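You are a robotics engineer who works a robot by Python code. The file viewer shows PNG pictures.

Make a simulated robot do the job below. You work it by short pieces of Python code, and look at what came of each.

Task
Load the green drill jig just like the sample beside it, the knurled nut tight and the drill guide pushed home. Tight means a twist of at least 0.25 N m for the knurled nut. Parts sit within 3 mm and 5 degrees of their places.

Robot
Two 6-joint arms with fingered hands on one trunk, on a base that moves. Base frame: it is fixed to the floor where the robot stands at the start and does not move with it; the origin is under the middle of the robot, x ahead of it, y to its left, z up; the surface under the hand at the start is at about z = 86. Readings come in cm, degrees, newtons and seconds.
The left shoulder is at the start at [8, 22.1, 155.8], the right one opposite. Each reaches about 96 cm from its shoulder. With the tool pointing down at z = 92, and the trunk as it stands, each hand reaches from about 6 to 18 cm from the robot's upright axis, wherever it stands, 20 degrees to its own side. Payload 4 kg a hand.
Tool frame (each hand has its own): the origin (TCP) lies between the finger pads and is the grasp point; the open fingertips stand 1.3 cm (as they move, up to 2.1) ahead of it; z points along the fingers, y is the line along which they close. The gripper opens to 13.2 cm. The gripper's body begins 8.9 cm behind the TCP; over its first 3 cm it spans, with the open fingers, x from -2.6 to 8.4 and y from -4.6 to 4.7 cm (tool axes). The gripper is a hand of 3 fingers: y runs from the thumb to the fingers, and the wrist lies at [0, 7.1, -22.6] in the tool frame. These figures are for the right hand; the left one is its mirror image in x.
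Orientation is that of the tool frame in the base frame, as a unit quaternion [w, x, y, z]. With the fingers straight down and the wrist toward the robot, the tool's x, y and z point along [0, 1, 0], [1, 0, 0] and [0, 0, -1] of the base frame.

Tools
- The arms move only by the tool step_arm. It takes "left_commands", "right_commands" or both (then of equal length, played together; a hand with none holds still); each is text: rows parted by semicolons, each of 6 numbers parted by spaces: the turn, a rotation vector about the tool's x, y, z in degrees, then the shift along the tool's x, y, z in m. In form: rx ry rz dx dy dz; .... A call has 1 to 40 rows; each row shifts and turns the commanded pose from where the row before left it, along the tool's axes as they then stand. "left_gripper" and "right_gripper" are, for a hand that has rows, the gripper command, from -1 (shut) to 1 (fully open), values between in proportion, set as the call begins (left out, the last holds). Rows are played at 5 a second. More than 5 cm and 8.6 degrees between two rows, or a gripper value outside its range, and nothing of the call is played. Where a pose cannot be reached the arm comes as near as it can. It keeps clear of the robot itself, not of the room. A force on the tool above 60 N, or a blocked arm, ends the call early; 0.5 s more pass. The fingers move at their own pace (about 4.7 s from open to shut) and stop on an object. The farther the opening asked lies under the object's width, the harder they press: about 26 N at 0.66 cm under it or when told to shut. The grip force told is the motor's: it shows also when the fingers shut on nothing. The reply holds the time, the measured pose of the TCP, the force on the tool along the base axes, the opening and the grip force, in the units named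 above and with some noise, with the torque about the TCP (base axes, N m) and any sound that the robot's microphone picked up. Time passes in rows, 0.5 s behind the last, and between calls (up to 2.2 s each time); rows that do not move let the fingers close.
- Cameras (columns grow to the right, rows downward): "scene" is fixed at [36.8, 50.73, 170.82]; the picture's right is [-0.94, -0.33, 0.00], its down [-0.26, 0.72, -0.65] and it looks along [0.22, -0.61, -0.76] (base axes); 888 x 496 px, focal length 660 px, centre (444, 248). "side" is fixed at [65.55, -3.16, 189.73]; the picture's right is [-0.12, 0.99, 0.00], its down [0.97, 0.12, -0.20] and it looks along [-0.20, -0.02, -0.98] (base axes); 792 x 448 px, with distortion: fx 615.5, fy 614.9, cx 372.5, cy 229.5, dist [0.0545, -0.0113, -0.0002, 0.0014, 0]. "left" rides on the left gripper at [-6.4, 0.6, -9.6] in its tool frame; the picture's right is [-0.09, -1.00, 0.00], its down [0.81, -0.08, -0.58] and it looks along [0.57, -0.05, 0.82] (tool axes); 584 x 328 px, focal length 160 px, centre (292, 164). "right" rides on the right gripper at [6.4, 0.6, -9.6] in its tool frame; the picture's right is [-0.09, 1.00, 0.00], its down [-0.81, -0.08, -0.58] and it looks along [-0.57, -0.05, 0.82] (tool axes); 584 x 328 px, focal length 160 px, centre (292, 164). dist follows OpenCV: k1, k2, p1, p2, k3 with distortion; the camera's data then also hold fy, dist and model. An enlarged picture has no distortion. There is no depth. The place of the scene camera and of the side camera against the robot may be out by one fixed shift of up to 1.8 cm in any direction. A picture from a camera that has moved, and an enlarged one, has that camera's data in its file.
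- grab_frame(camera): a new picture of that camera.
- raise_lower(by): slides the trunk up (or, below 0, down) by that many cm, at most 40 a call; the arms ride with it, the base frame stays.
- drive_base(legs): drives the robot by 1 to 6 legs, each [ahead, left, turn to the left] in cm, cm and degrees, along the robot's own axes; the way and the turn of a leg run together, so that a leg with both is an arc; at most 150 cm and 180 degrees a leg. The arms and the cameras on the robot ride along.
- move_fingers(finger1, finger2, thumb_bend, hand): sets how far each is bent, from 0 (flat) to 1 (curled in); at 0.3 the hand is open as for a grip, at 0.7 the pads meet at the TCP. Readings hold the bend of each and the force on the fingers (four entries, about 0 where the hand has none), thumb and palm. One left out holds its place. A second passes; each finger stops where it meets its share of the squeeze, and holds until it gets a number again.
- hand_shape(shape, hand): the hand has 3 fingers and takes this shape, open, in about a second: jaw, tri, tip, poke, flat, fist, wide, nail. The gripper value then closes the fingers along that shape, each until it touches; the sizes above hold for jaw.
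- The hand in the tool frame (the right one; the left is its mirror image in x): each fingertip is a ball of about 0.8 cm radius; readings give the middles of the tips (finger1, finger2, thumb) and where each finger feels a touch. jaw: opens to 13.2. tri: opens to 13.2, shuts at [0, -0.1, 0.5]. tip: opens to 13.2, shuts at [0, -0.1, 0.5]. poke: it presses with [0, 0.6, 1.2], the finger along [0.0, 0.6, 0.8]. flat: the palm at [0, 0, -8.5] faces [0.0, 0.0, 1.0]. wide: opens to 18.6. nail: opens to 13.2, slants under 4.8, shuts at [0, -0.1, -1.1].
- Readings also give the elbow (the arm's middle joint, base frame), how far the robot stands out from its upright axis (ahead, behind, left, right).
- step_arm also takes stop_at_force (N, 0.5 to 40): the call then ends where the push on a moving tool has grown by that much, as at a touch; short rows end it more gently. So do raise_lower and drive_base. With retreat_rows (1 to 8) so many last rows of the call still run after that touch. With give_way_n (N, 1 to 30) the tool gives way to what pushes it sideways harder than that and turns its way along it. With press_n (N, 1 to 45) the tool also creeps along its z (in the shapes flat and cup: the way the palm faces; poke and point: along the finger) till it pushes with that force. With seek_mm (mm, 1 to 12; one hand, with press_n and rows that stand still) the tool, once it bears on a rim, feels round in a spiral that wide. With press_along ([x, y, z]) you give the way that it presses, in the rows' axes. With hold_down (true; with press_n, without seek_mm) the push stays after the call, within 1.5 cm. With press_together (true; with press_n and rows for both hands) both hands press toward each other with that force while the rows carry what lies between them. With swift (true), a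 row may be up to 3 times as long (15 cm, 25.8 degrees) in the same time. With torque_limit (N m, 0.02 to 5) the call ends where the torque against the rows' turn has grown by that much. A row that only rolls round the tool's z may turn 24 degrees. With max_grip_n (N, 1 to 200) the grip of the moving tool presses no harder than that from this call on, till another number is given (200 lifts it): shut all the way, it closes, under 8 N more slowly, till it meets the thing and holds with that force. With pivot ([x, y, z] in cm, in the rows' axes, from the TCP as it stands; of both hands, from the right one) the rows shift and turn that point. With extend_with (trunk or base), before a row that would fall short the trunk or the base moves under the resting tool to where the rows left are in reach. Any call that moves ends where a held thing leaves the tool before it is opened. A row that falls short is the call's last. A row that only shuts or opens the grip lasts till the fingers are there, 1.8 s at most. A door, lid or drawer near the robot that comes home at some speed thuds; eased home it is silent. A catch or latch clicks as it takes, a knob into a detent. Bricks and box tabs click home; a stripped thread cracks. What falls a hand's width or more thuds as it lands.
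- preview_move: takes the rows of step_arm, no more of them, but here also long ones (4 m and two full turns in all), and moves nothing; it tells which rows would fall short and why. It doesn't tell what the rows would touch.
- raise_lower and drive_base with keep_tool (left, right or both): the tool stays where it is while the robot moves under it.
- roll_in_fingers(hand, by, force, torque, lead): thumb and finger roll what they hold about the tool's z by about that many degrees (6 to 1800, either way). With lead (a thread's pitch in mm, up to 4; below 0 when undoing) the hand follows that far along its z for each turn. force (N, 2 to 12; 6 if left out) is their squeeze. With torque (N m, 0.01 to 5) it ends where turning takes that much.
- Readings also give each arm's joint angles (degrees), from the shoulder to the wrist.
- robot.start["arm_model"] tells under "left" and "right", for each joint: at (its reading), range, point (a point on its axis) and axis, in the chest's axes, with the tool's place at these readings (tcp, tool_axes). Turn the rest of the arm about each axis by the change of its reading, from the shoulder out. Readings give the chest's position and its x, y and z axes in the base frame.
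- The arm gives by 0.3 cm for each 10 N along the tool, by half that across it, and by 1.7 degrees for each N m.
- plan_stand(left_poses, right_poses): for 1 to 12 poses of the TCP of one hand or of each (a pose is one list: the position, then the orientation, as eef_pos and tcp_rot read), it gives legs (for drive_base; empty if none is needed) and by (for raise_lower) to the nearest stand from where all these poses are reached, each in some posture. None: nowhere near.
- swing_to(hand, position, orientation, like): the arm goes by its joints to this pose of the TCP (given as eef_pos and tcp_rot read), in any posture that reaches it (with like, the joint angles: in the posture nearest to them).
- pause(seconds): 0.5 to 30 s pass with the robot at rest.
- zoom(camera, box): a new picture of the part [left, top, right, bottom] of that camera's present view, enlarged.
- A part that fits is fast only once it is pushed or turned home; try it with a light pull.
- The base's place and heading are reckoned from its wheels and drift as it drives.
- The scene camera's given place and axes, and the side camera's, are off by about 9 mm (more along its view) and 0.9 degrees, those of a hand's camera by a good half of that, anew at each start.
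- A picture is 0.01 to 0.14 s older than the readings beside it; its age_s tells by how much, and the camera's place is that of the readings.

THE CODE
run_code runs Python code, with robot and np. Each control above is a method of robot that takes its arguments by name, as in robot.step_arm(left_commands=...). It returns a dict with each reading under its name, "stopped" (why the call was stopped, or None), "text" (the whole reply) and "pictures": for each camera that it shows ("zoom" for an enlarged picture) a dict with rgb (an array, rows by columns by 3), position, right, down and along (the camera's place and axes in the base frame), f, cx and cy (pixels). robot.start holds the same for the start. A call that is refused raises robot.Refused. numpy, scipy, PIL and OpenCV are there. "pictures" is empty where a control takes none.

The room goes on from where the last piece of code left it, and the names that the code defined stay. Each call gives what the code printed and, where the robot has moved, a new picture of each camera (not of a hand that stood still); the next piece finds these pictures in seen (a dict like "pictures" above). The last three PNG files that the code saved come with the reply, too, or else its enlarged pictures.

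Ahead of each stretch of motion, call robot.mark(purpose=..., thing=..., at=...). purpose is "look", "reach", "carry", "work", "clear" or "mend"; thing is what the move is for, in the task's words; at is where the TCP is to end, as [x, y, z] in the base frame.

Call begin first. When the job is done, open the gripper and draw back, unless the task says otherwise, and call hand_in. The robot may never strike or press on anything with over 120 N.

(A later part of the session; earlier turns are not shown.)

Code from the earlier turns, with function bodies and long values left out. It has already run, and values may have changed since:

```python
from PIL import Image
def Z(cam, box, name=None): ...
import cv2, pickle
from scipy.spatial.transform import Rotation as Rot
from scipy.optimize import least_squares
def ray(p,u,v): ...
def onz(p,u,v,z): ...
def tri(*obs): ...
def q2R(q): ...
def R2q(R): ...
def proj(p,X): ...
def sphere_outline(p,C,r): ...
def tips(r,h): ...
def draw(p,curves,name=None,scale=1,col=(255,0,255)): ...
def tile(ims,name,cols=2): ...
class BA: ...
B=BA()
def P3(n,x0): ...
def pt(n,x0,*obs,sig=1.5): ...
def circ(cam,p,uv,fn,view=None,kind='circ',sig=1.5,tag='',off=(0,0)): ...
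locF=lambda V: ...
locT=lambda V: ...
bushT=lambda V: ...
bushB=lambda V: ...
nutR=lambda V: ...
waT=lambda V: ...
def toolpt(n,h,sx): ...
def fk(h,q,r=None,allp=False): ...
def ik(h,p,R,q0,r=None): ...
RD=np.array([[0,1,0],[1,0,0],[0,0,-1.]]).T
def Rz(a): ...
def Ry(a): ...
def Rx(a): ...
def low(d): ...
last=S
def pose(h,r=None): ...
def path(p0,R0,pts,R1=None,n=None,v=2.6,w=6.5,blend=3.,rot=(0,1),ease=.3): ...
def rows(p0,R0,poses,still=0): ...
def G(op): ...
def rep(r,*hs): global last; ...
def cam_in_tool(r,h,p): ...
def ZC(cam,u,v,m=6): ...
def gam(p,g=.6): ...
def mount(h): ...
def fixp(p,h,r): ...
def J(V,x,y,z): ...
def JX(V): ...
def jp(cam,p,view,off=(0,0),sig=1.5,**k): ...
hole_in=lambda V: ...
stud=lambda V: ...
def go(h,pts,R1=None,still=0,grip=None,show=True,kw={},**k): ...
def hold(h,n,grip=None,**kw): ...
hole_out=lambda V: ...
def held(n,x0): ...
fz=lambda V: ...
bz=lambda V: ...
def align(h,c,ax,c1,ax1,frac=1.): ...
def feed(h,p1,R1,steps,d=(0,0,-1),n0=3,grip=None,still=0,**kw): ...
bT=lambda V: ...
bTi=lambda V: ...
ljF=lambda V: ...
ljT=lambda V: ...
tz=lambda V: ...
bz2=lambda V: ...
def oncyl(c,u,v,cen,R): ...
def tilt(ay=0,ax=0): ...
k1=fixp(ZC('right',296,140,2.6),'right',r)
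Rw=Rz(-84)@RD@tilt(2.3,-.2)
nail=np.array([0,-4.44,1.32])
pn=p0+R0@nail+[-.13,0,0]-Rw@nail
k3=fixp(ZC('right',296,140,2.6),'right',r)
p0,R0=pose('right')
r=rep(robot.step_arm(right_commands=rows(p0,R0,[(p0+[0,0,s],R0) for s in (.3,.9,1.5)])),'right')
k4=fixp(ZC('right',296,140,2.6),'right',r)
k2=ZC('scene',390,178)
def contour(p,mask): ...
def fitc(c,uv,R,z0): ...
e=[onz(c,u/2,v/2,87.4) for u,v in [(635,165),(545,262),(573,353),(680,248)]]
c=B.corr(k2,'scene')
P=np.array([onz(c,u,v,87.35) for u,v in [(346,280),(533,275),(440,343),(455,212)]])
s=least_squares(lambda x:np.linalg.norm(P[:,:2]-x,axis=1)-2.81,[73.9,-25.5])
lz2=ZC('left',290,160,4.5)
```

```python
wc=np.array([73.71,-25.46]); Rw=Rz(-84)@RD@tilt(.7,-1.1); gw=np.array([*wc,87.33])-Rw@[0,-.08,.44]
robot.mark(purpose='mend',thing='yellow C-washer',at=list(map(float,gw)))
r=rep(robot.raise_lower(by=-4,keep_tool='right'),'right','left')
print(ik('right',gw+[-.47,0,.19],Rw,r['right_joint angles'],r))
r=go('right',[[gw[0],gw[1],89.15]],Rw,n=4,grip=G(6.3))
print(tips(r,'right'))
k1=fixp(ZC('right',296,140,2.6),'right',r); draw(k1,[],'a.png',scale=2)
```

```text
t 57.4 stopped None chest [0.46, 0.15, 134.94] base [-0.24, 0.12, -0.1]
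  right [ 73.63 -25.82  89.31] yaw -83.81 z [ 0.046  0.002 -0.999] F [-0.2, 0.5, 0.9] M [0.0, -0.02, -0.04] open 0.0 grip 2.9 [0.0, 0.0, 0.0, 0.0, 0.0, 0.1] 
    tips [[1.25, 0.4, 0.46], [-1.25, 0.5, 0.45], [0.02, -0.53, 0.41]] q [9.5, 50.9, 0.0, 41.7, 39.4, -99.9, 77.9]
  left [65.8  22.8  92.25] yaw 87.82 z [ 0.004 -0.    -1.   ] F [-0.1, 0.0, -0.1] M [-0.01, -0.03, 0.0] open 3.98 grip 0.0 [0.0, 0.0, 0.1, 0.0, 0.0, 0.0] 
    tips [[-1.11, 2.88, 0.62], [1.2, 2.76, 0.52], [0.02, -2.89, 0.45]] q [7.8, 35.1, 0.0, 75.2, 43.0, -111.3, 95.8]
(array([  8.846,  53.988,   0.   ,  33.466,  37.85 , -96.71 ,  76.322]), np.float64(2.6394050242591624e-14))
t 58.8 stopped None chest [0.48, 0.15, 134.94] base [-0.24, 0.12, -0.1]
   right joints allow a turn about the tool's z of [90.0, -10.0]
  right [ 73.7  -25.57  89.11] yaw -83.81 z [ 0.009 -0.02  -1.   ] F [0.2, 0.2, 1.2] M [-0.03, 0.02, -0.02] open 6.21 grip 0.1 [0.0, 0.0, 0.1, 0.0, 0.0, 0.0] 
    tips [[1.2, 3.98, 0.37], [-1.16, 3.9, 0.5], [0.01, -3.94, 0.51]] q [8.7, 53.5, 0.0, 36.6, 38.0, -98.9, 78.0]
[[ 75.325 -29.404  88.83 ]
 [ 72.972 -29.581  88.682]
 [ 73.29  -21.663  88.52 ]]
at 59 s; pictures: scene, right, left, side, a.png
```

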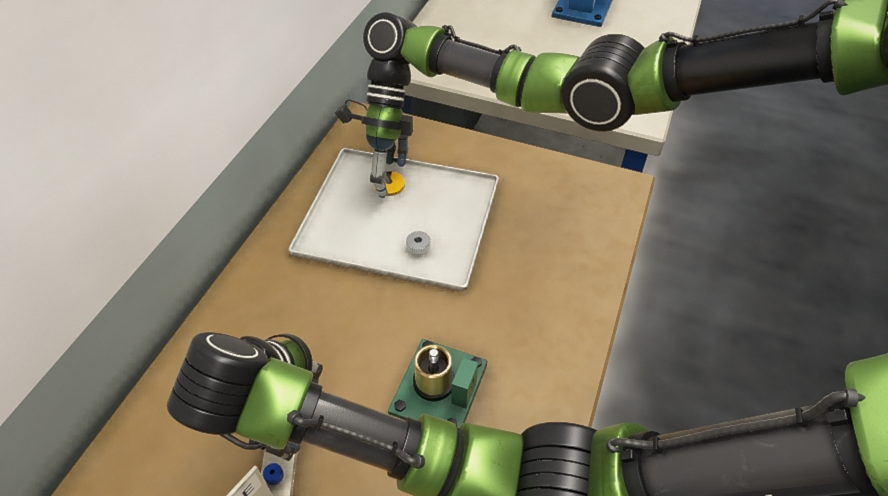

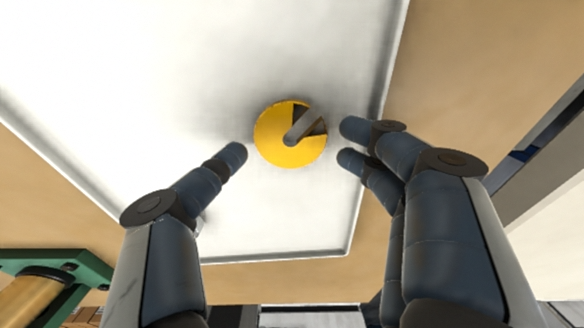

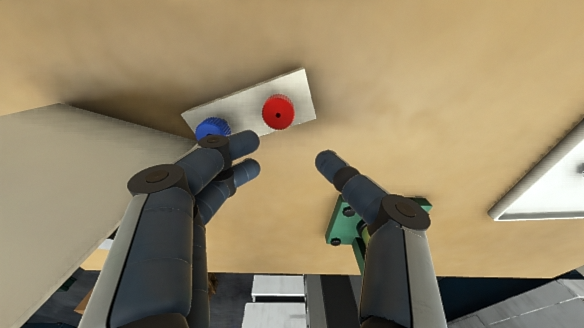

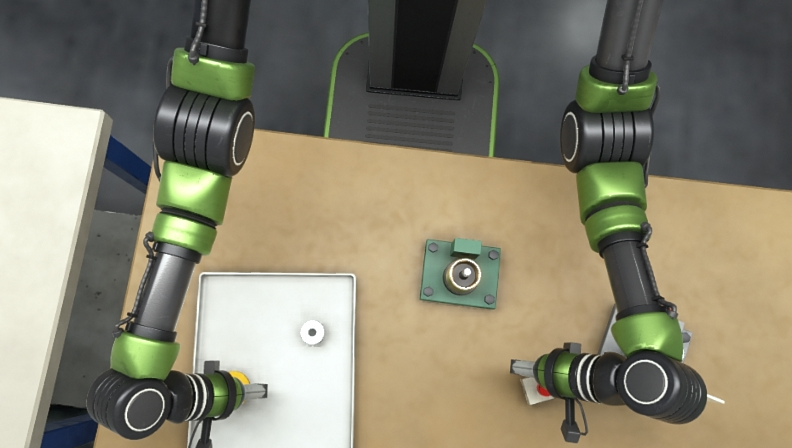

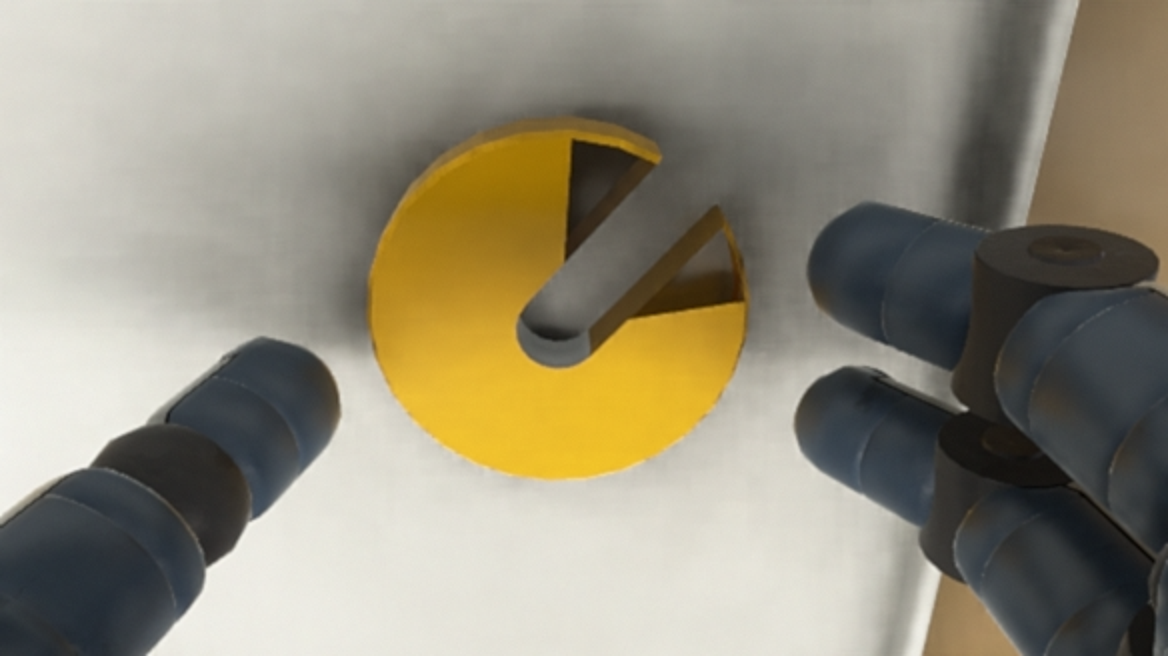

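```python
c=B.corr(k1,'right'); x,e=fitc(c,np.array([(368,305),(748,305),(558,480),(556,130)])/2,2.81,87.35); print(x,e,'in tool',k1['Rt'].T@(x-k1['tcp']))
p0,R0=pose('right')
d=x-(p0+R0@[0,-.06,.55]); print(d)
r=rep(robot.step_arm(right_commands=rows(p0,R0,path(p0,R0,[p0+d+[0,0,.1]],R0,n=4),still=3),press_n=7),'right'); print(tips(r,'right'))
k3=fixp(ZC('right',296,140,2.6),'right',r); draw(k3,[],'a.png',scale=2)
k2=ZC('scene',390,182); Image.fromarray(k2['rgb']).save('b.png')
```

```text
[ 73.71  -25.492  87.317] 0.010541545938111074 in tool [ 0.007 -0.113  1.791]
[ 0.011  0.03  -1.242]
t 60.8 stopped None chest [0.43, -0.08, 135.07] base [-0.24, 0.12, -0.1]
   left_mean force [0.0, 0.12, 0.07]
   right_mean force [-2.24, -0.92, 8.89]
   right_touch [None, None, [-0.3, -4.35, 1.35]]
   right joints allow a turn about the tool's z of [90.0, 0.0]
  right [ 73.69 -25.43  87.85] yaw -83.93 z [ 0.009 -0.012 -1.   ] F [-1.9, -1.4, 8.0] M [0.29, 0.06, 0.09] open 6.27 grip 0.1 [0.0, 0.1, 0.0, 0.0, 7.4, 0.0] 
    tips [[1.22, 3.83, 0.45], [-1.11, 4.01, 0.55], [-0.05, -3.96, 0.41]] q [8.8, 54.9, 0.0, 31.4, 38.2, -96.0, 75.8]
[[ 75.312 -29.114  87.457]
 [ 73.015 -29.541  87.342]
 [ 73.225 -21.503  87.391]]
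at 61 s; pictures: scene, right, side, a.png, b.png
```

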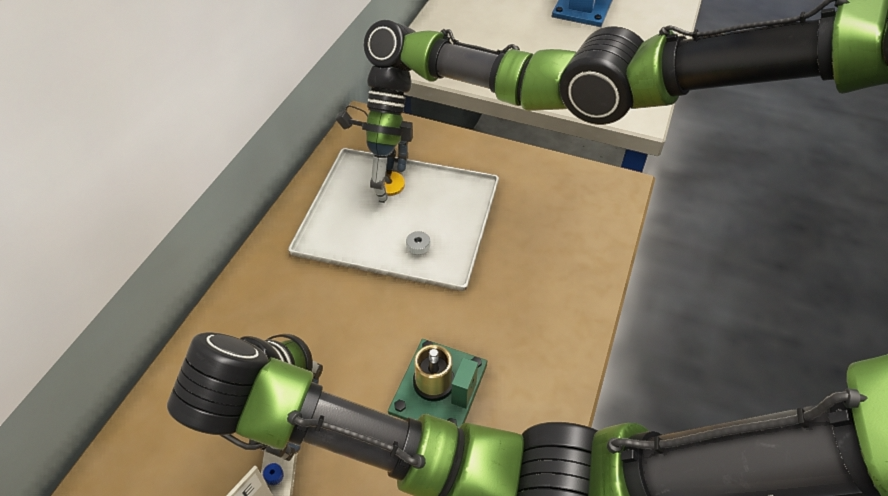

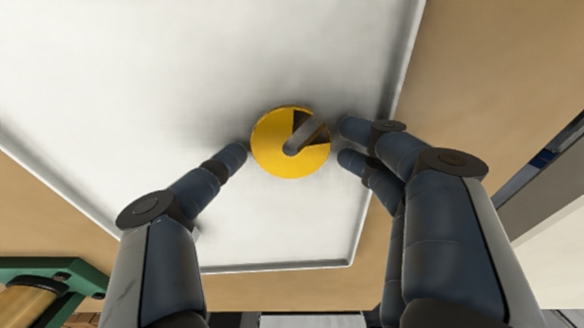

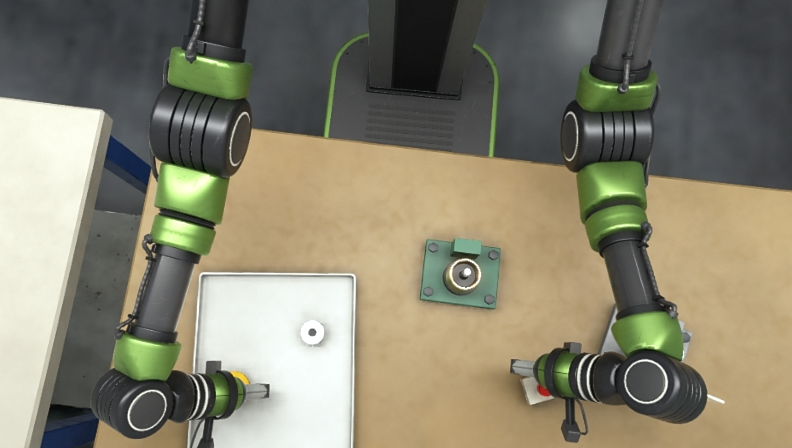

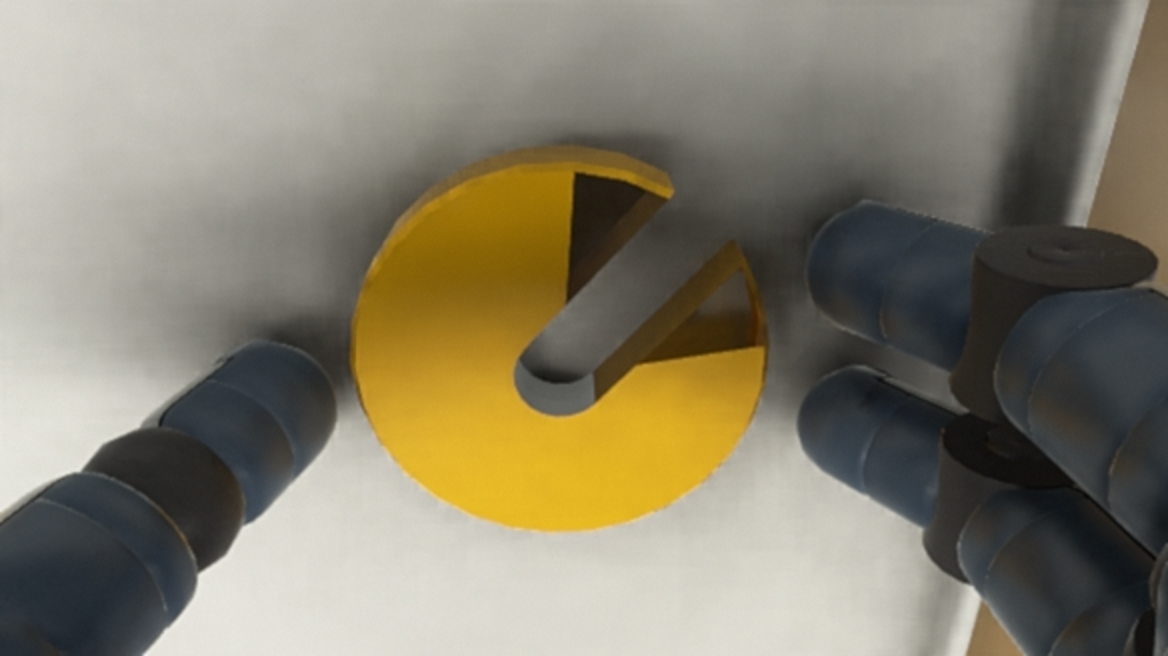

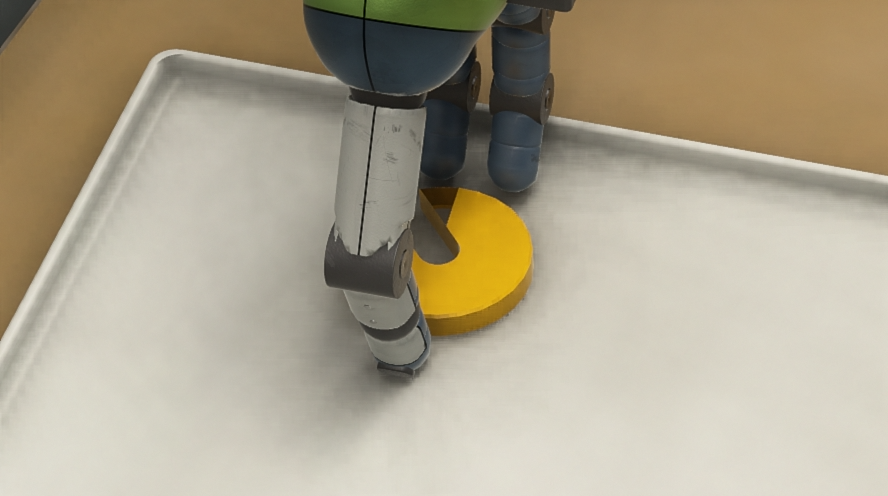

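```python
r=hold('right',6,grip=-1,max_grip_n=18,press_n=8); print(tips(r,'right')); r12=r
k3=fixp(ZC('right',296,140,2.6),'right',r); draw(k3,[],'a.png',scale=2)
k2=ZC('scene',390,182); Image.fromarray(k2['rgb']).save('b.png')
```

```text
t 63.1 stopped None chest [0.37, 0.09, 135.09] base [-0.24, 0.12, -0.1]
   left_mean force [0.11, -0.25, 0.28]
   right_mean force [-0.07, 2.02, 7.54]
   right_touch [[0.97, 2.55, 0.49], [-1.17, 2.64, 0.64], [-0.07, -3.12, 0.7]]
   right joints allow a turn about the tool's z of [90.0, 0.0]
  right [ 73.91 -25.42  87.79] yaw -84.04 z [ 0.011 -0.011 -1.   ] F [0.8, 1.6, 8.7] M [0.17, 0.07, 0.0] open 4.88 grip 18.3 [8.4, 10.2, 0.0, 0.1, 21.6, 0.1] 
    tips [[1.19, 2.96, 0.42], [-1.12, 3.04, 0.47], [0.02, -3.51, 0.31]] q [8.7, 54.8, 0.0, 31.6, 38.2, -95.8, 75.9]
[[ 75.405 -28.245  87.418]
 [ 73.117 -28.565  87.348]
 [ 73.569 -21.931  87.436]]
at 63 s; pictures: scene, right, side, a.png, b.png
```

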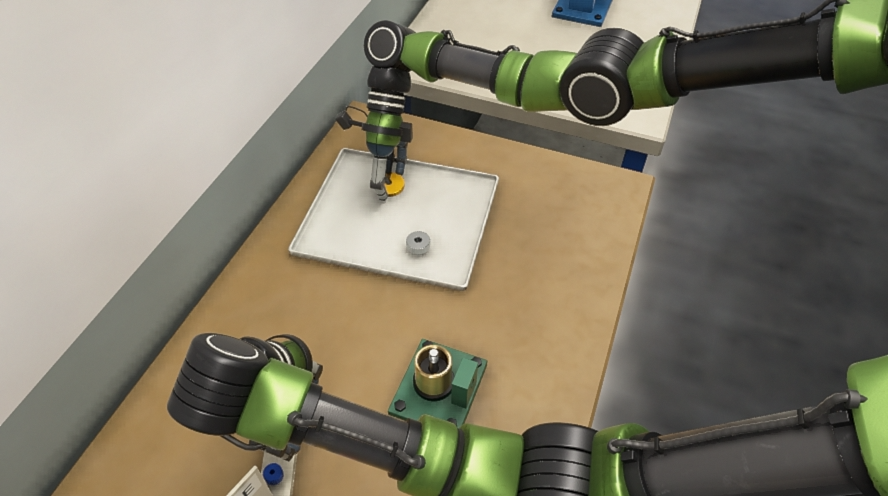

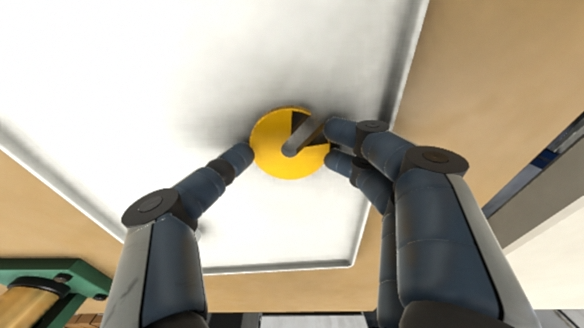

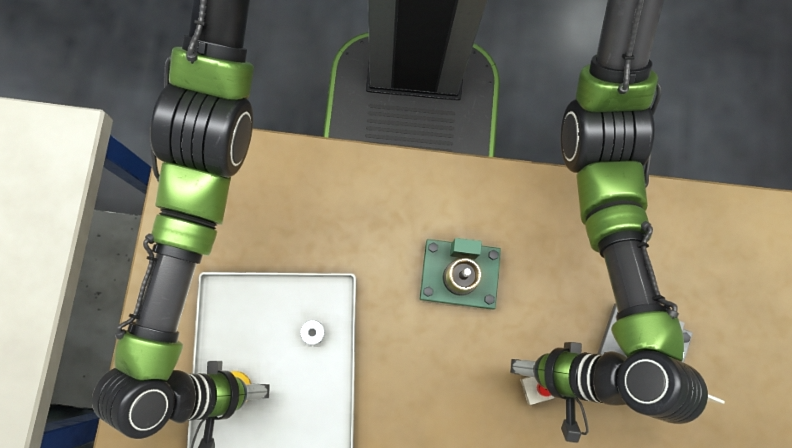

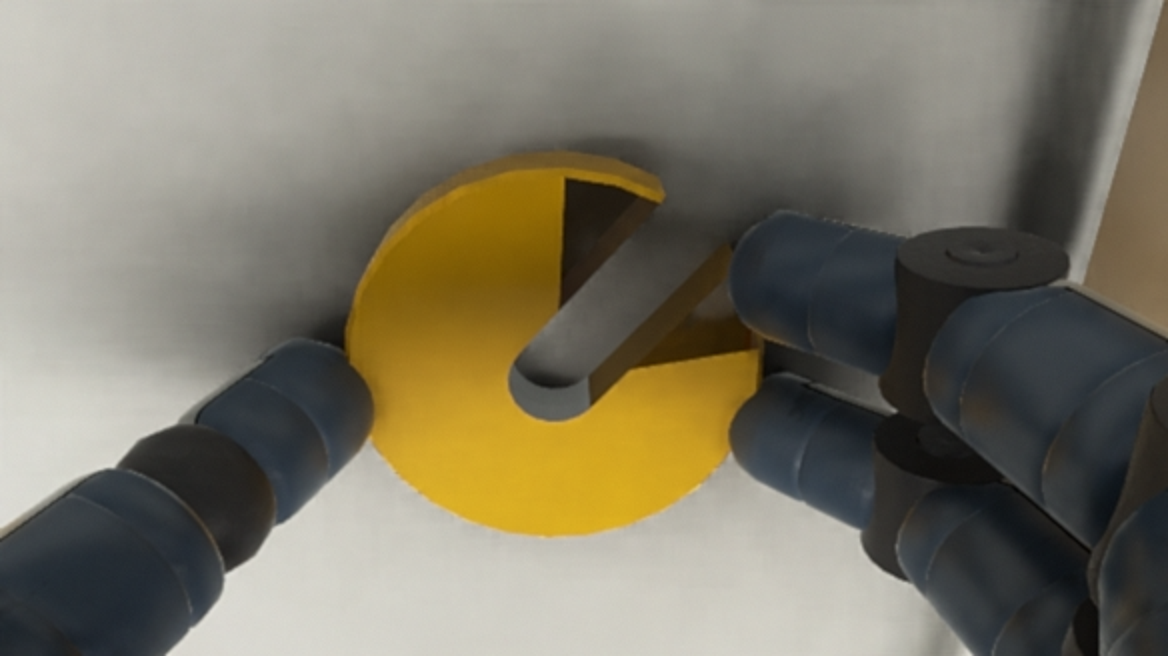

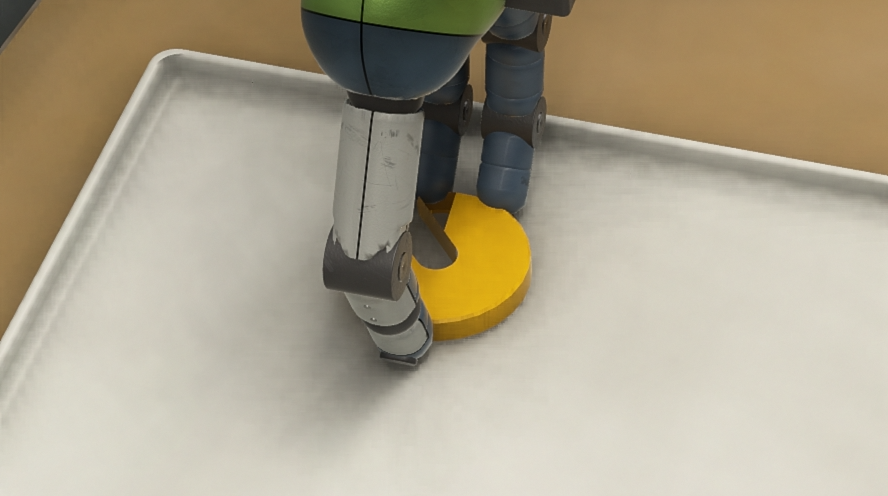

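```python
robot.mark(purpose='carry',thing='yellow C-washer',at=[52.3,9.5,95.0])
p0,R0=pose('right')
r=rep(robot.step_arm(right_commands=rows(p0,R0,[(p0+[0,0,s],R0) for s in (.1,.25,.45,.75,1.1)])),'right'); r13=r
k4=fixp(ZC('right',296,140,2.6),'right',r); draw(k4,[],'a.png',scale=2)
k2=ZC('scene',390,182); Image.fromarray(k2['rgb']).save('b.png')
```

```text
t 64.9 stopped None chest [0.47, -0.02, 135.16] base [-0.24, 0.12, -0.1]
   right_touch [[1.04, 2.14, 0.51], [-0.95, 2.07, 0.54], [-0.11, -3.2, 1.39]]
   right joints allow a turn about the tool's z of [90.0, -10.0]
  right [ 73.74 -25.5   88.45] yaw -84.27 z [ 0.011 -0.017 -1.   ] F [0.5, 0.4, 0.2] M [0.01, 0.01, 0.01] open 4.13 grip 18.2 [7.6, 7.6, 0.0, 0.0, 18.4, 0.0] 
    tips [[1.22, 2.67, 0.57], [-1.13, 2.64, 0.53], [0.0, -3.0, 0.27]] q [8.7, 53.6, 0.0, 35.3, 38.0, -97.7, 77.5]
at 65 s; pictures: scene, right, side, a.png, b.png
```

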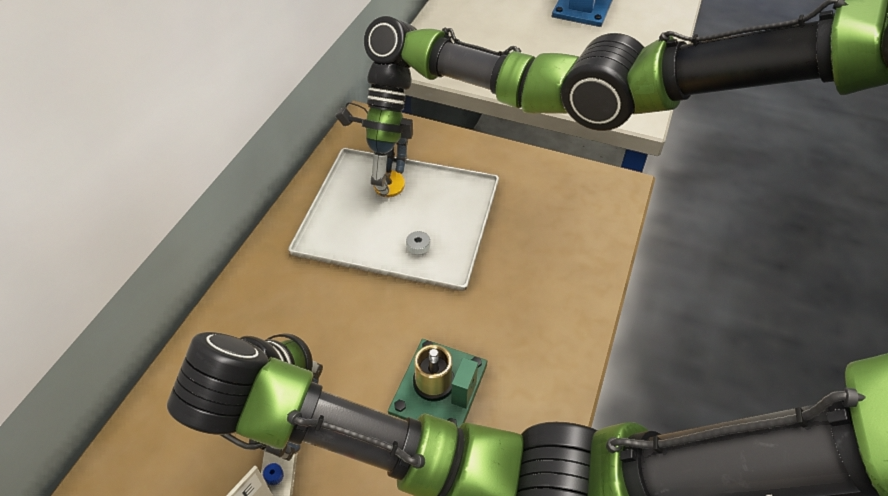

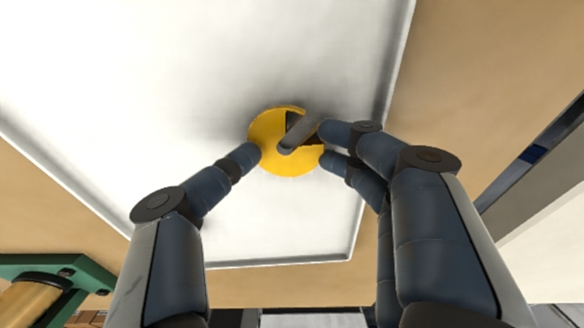

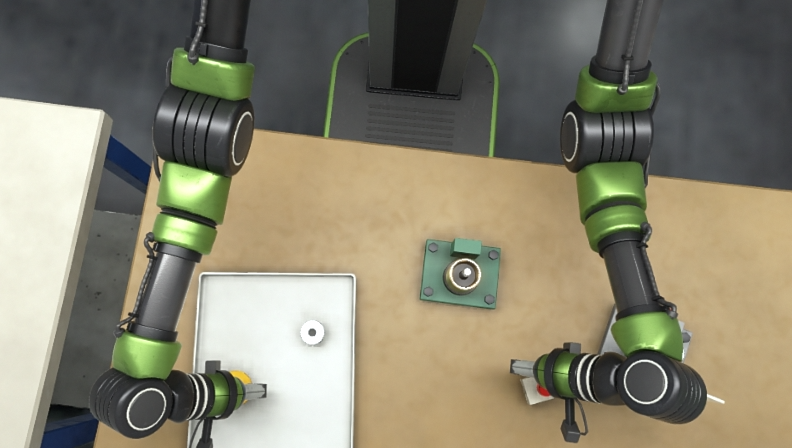

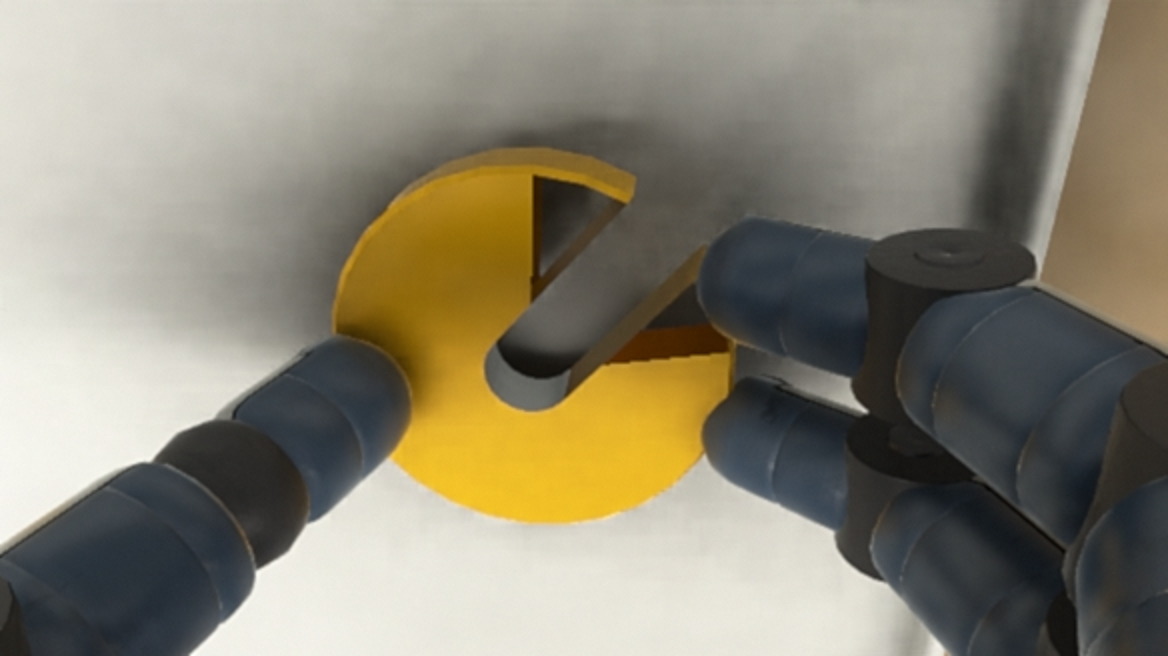

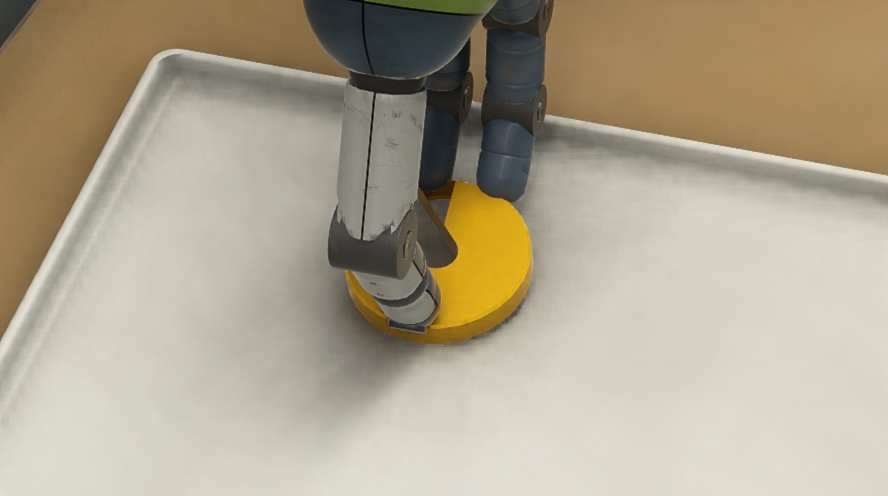

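```python
p0,R0=pose('right')
r=rep(robot.step_arm(right_commands=rows(p0,R0,[(p0+[0,0,s],R0) for s in (.12,.3,.55,.8)],still=3)),'right'); r14=r
k5=fixp(ZC('right',296,140,2.6),'right',r); draw(k5,[],'a.png',scale=2)
k2=ZC('scene',386,184); Image.fromarray(k2['rgb']).save('b.png')
```

```text
t 66.3 stopped None chest [0.5, -0.02, 135.16] base [-0.24, 0.12, -0.1]
   left_mean force [-0.28, -0.42, -0.23]
   right_mean force [-0.47, 0.21, -1.07]
   right_touch [[0.99, 2.1, 0.5], [-0.95, 2.08, 0.69], [0.16, -3.21, 1.31]]
   right joints allow a turn about the tool's z of [90.0, -10.0]
  right [ 73.68 -25.53  89.23] yaw -84.27 z [ 0.011 -0.019 -1.   ] F [0.1, 0.2, -1.4] M [-0.02, 0.0, 0.01] open 4.15 grip 18.0 [7.8, 7.9, 0.0, 0.0, 18.9, 0.0] 
    tips [[1.22, 2.67, 0.57], [-1.13, 2.64, 0.53], [0.0, -3.0, 0.27]] q [8.7, 53.0, 0.0, 37.7, 38.1, -99.1, 78.6]
at 66 s; pictures: scene, right, side, a.png, b.png
```

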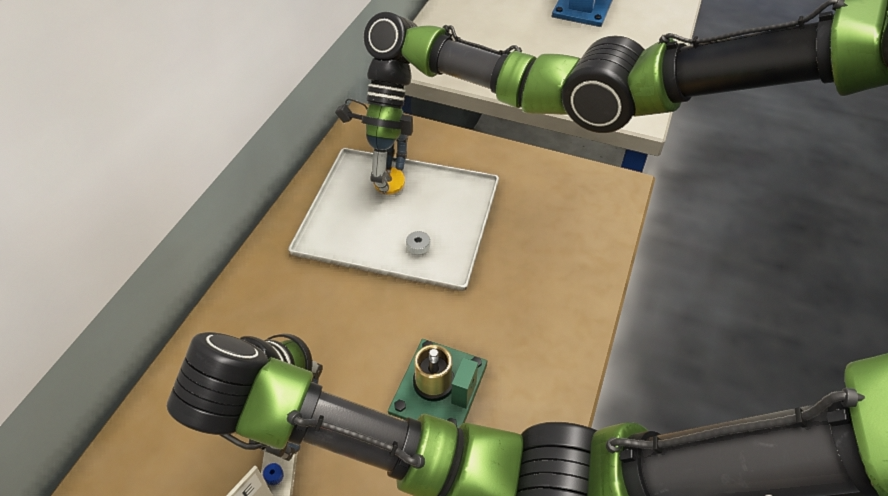

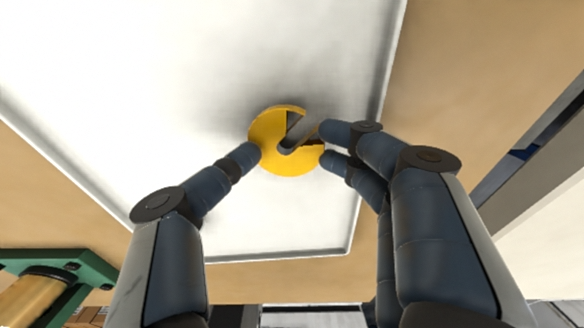

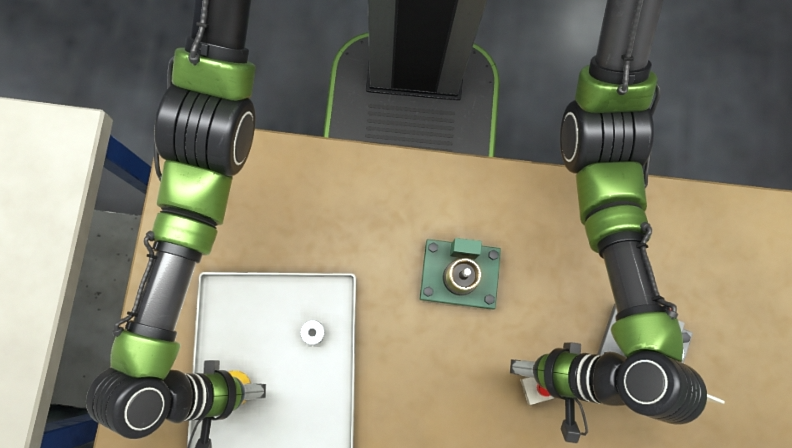

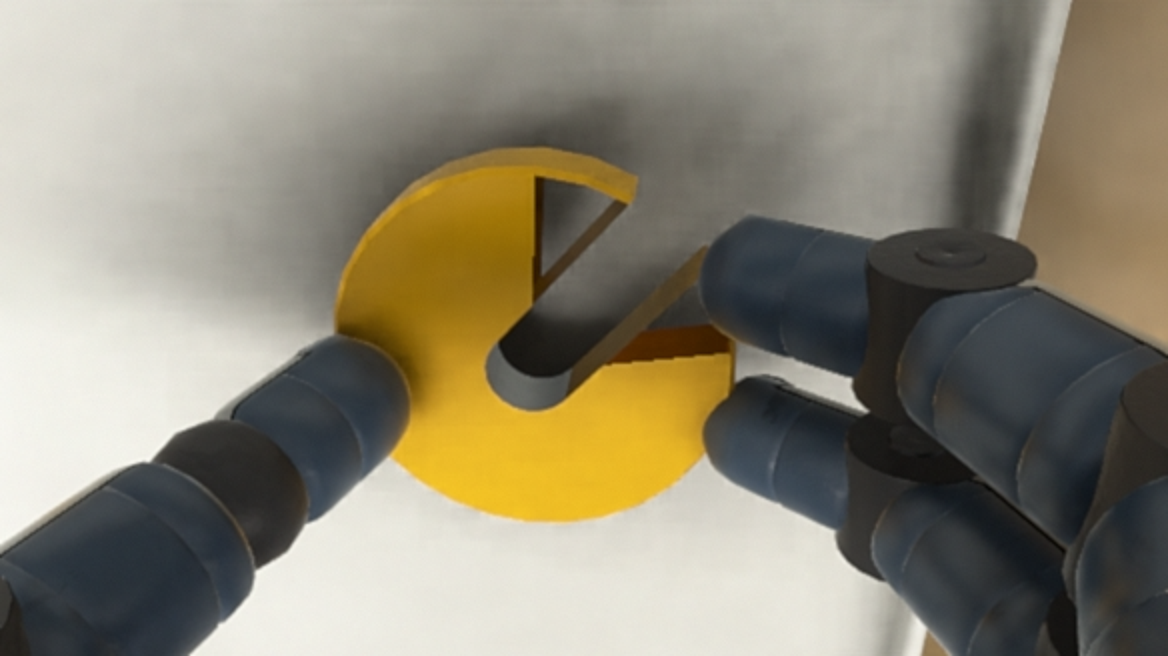

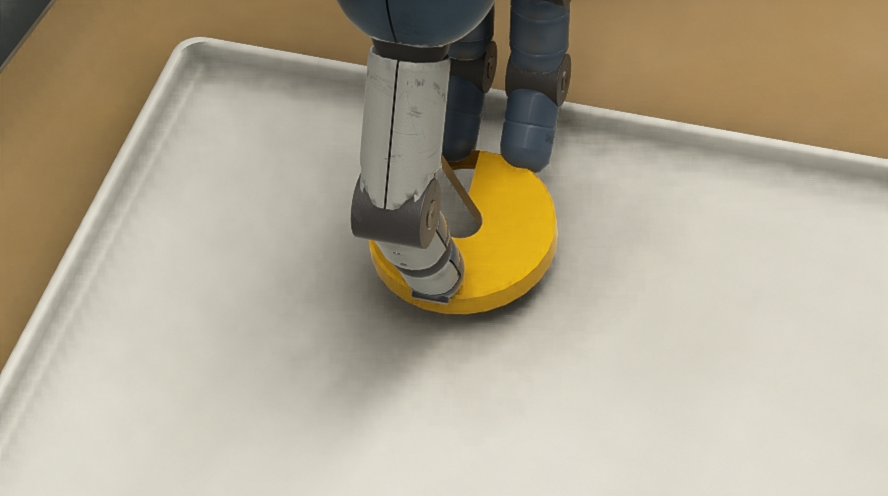

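```python
def edge(p,P,Pout,chan,k=5):
    # sub-pixel edge near projected points P, searched towards Pout
    uv=proj(p,P); n=proj(p,Pout)-uv; n/=np.linalg.norm(n,axis=1)[:,None]; s=np.arange(-k,k+.01,.25); out=[]
    for a,b in zip(uv,n):
        xy=(a+np.outer(s,b)-.5).astype(np.float32); v=cv2.remap(chan,xy[None,:,0].copy(),xy[None,:,1].copy(),cv2.INTER_CUBIC)[0]
        g=np.gradient(v,axis=0); g=np.abs(g) if g.ndim==1 else np.linalg.norm(g,axis=1)
        i=g.argmax(); sl=slice(max(i-5,0),i+6); w=np.maximum(g[sl]-.4*g[i],0); out.append(a+b*(s[sl]@w)/w.sum())
    return np.array(out)
def yel(p): a=p['rgb'].astype(np.float32); return a[...,2]
def wframe(x):
    return x[:3],Rot.from_rotvec(np.radians([x[3],x[4],0])).as_matrix()@Rz(x[5])
def dist_uv(c,fn,uv,o,R,z):
    def g(uv):
        d=c['along']+np.outer((uv[:,0]-c['cx'])/c['f'],c['right'])+np.outer((uv[:,1]-c['cy'])/c['f'],c['down'])
        O=R.T@(c['position']-o); d=d@R; P=O+d*((z-O[2])/d[:,2])[:,None]; return fn(P)
    g0=g(uv); return g0/np.hypot(g(uv+[1,0])-g0,g(uv+[0,1])-g0)
rad=lambda r:(lambda P:np.hypot(P[:,0],P[:,1])-r); lin=lambda y:(lambda P:P[:,1]-y)
def fitw(obs,x0,prior=None):
    def f(x):
        o,R=wframe(x); return np.concatenate([dist_uv(c,fn,np.atleast_2d(np.array(uv,float)),o,R,z)/sg for c,fn,z,uv,sg in obs]+([prior(x)] if prior else []))
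    s=least_squares(f,x0,loss='soft_l1',f_scale=1.5); return s.x,np.sqrt(np.diag(np.linalg.pinv(s.jac.T@s.jac))),s.fun
ch=B.corr(k5,'right'); cs=B.corr(k2,'scene'); A=np.array
obs=[(ch,rad(2.81),-.06,A([(334,322),(555,522),(440,492),(670,485),(390,208),(535,167)])/2,1),
 (ch,rad(2.81),-.77,A([(530,146),(600,158),(460,160)])/2,1),
 (ch,rad(.63),0,A([(486,370),(532,410),(500,399),(561,401)])/2,1),
 (ch,lin(.63),0,A([(500,339),(540,298),(628,207)])/2,1),(ch,lin(-.63),0,A([(575,391),(640,333),(692,284)])/2,1),
 (cs,rad(2.81),-.06,[(557,222),(480,151),(490,293),(545,183)],1.5),(cs,rad(2.81),-.77,[(462,314),(520,297),(400,295)],1.5),(cs,rad(.63),0,[(482,220),(462,237)],1.5)]
x,sd,res=fitw(obs,[73.6,-25,88.3,-8,0,-42]); print(x,sd,res)
def arc(o,R,r,z,a): a=np.radians(a); return o+np.stack([r*np.cos(a),r*np.sin(a),z+0*a],1)@R.T
o,R=wframe(x)
for c,z,a in [(ch,-.06,np.arange(-175,-75,6.)),(ch,-.06,np.arange(85,120,6.)),(ch,-.77,np.arange(22,60,6.)),(cs,-.06,np.arange(-125,-90,6.)),(cs,-.77,np.arange(-200,-150,6.))]:
    obs.append((c,rad(2.81),z,edge(c,arc(o,R,2.81,z,a),arc(o,R,2.9,z,a),yel(c),3),.8))
x,sd,res=fitw(obs,x); print(x,sd,np.round(res,1))
o,R=wframe(x); Wt=(k5['Rt'].T@(o-k5['tcp']),k5['Rt'].T@R); print(Wt)
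V=B.v
for sl_ in (-91.5,-89,-86):
    Rp=Rz(sl_)@Wt[1].T
    for z in (94.5,97.2):
        pp=np.array([V['j_x'],V['j_y'],z])-Rp@Wt[0]; print(sl_,pp,ik('right',pp,Rp,[-34,20,0,100,7,-80,165],last))
```

```text
[ 73.573 -25.063  88.545  -6.968  -2.24  -40.962] [0.013 0.014 0.027 0.785 0.733 0.535] [-0.455  0.23  -0.403 -0.556  0.691 -0.279  0.765  0.849 -0.549  0.453  0.126  1.155 -0.746  0.458  0.313  0.273 -0.097 -0.635 -0.108  1.247 -0.405 -0.463
  1.675  0.417  0.832 -1.415  0.482 -0.938]
[ 73.555 -25.065  88.519  -6.948  -2.083 -40.871] [0.005 0.008 0.015 0.389 0.378 0.45 ] [-0.   0.1 -0.4 -0.6  1.2  0.1  1.2  1.3 -0.   0.6  0.   1.2 -0.9  0.7  0.5  0.3  0.  -0.6 -0.2  0.8  0.1 -1.   1.6 -0.1  0.2 -1.6  0.1 -1.5 -0.4  0.1 -0.
  0.1 -0.1  0.1  0.1 -0.   0.3  0.1  0.   0.   0.6 -0.5 -0.1 -0.3 -0.1 -0.4 -0.6 -0.8  0.2 -0.9 -0.  -1.9 -1.8  0.5  0.4  0.4 -0.7  0.2  0.5 -0.3 -0.7 -0.7
  0.1 -0.3 -0.6  1.  -0.2  0.2  0.1 -0.1  0.4 -1.4  1.9]
(array([-0.083, -0.489,  0.701]), array([[ 0.685,  0.728, -0.016],
       [ 0.723, -0.683, -0.105],
       [-0.087,  0.06 , -0.994]]))
-91.5 [51.974  9.002 95.145] (array([-32.69 ,  16.913,   0.   , 107.979,   9.759, -79.8  , 170.1  ]), np.float64(2.94150173201389e-14))
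-91.5 [51.974  9.002 97.845] (array([-32.691,  19.018,   0.   , 110.021,   9.658, -83.887, 170.806]), np.float64(2.2621669507221083e-14))
-89 [51.995  8.988 95.145] (array([-32.158,  17.08 ,   0.   , 107.732,  11.925, -80.19 , 167.602]), np.float64(3.616212280928049e-14))
-89 [51.995  8.988 97.845] (array([-32.159,  19.178,   0.   , 109.772,  11.808, -84.241, 168.462]), np.float64(2.175403651878969e-14))
-86 [52.02   8.973 95.145] (array([-31.533,  17.319,   0.   , 107.377,  14.482, -80.759, 164.636]), np.float64(3.6086674327454515e-14))
-86 [52.02   8.973 97.845] (array([-31.534,  19.409,   0.   , 109.416,  14.351, -84.757, 165.672]), np.float64(3.657978549128933e-14))
at 66 s; pictures: none, as the robot has not moved
```

```python
Rp=Rz(-91)@Wt[1].T; pp=np.array([V['j_x'],V['j_y']+.15,97.4])-Rp@Wt[0]
R0=Rot.from_matrix([k4['Rt'],k5['Rt']]).mean().as_matrix(); p0=pose('right')[0]
ps=path(p0,R0,[p0+[0,0,1.5],[62,-9,93],[55,2.5,98.3],pp],Rp,v=2.3,blend=6,ease=.3,rot=(.05,.95))
pv=robot.preview_move(right_commands=rows(p0,R0,ps))['text']; print(pv,len(ps))
if pv.startswith('every row'):
    robot.mark(purpose='carry',thing='yellow C-washer',at=[51.98,9.0,95.15])
    r=rep(robot.step_arm(right_commands=rows(p0,R0,ps)),'right'); r15=r
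    k6=fixp(ZC('right',296,140,2.6),'right',r); k7=fixp(ZC('right',296,105,2.6),'right',r); tile([draw(k6,[],scale=2),draw(k7,[],scale=2)],'a.png',1)
    k8=ZC('scene',436,358); Image.fromarray(k8['rgb']).save('b.png')
```

```text
every row is in reach
right fingertips at the last pose, as now bent (base frame): [[51.0, 6.6, 97.2], [49.2, 8.2, 97.2], [54.0, 11.4, 98.0]] 27
t 72.8 stopped None chest [0.38, 0.17, 135.18] base [-0.24, 0.12, -0.1]
   right_touch [[1.01, 2.17, 0.42], [-1.04, 2.05, 0.57], [0.18, -3.26, 1.34]]
   right joints allow a turn about the tool's z of [0.0, -70.0]
  right [51.86  9.22 97.88] yaw -133.92 z [ 0.061  0.081 -0.995] F [-0.3, 0.2, -1.9] M [-0.03, 0.01, 0.01] open 4.15 grip 17.6 [7.8, 7.7, 0.1, 0.1, 18.9, 0.0] 
    tips [[1.22, 2.67, 0.57], [-1.13, 2.64, 0.53], [0.0, -3.0, 0.27]] q [-33.3, 18.8, 0.0, 111.0, 9.6, -84.7, 170.5]
at 73 s; pictures: scene, right, side, a.png, b.png
```

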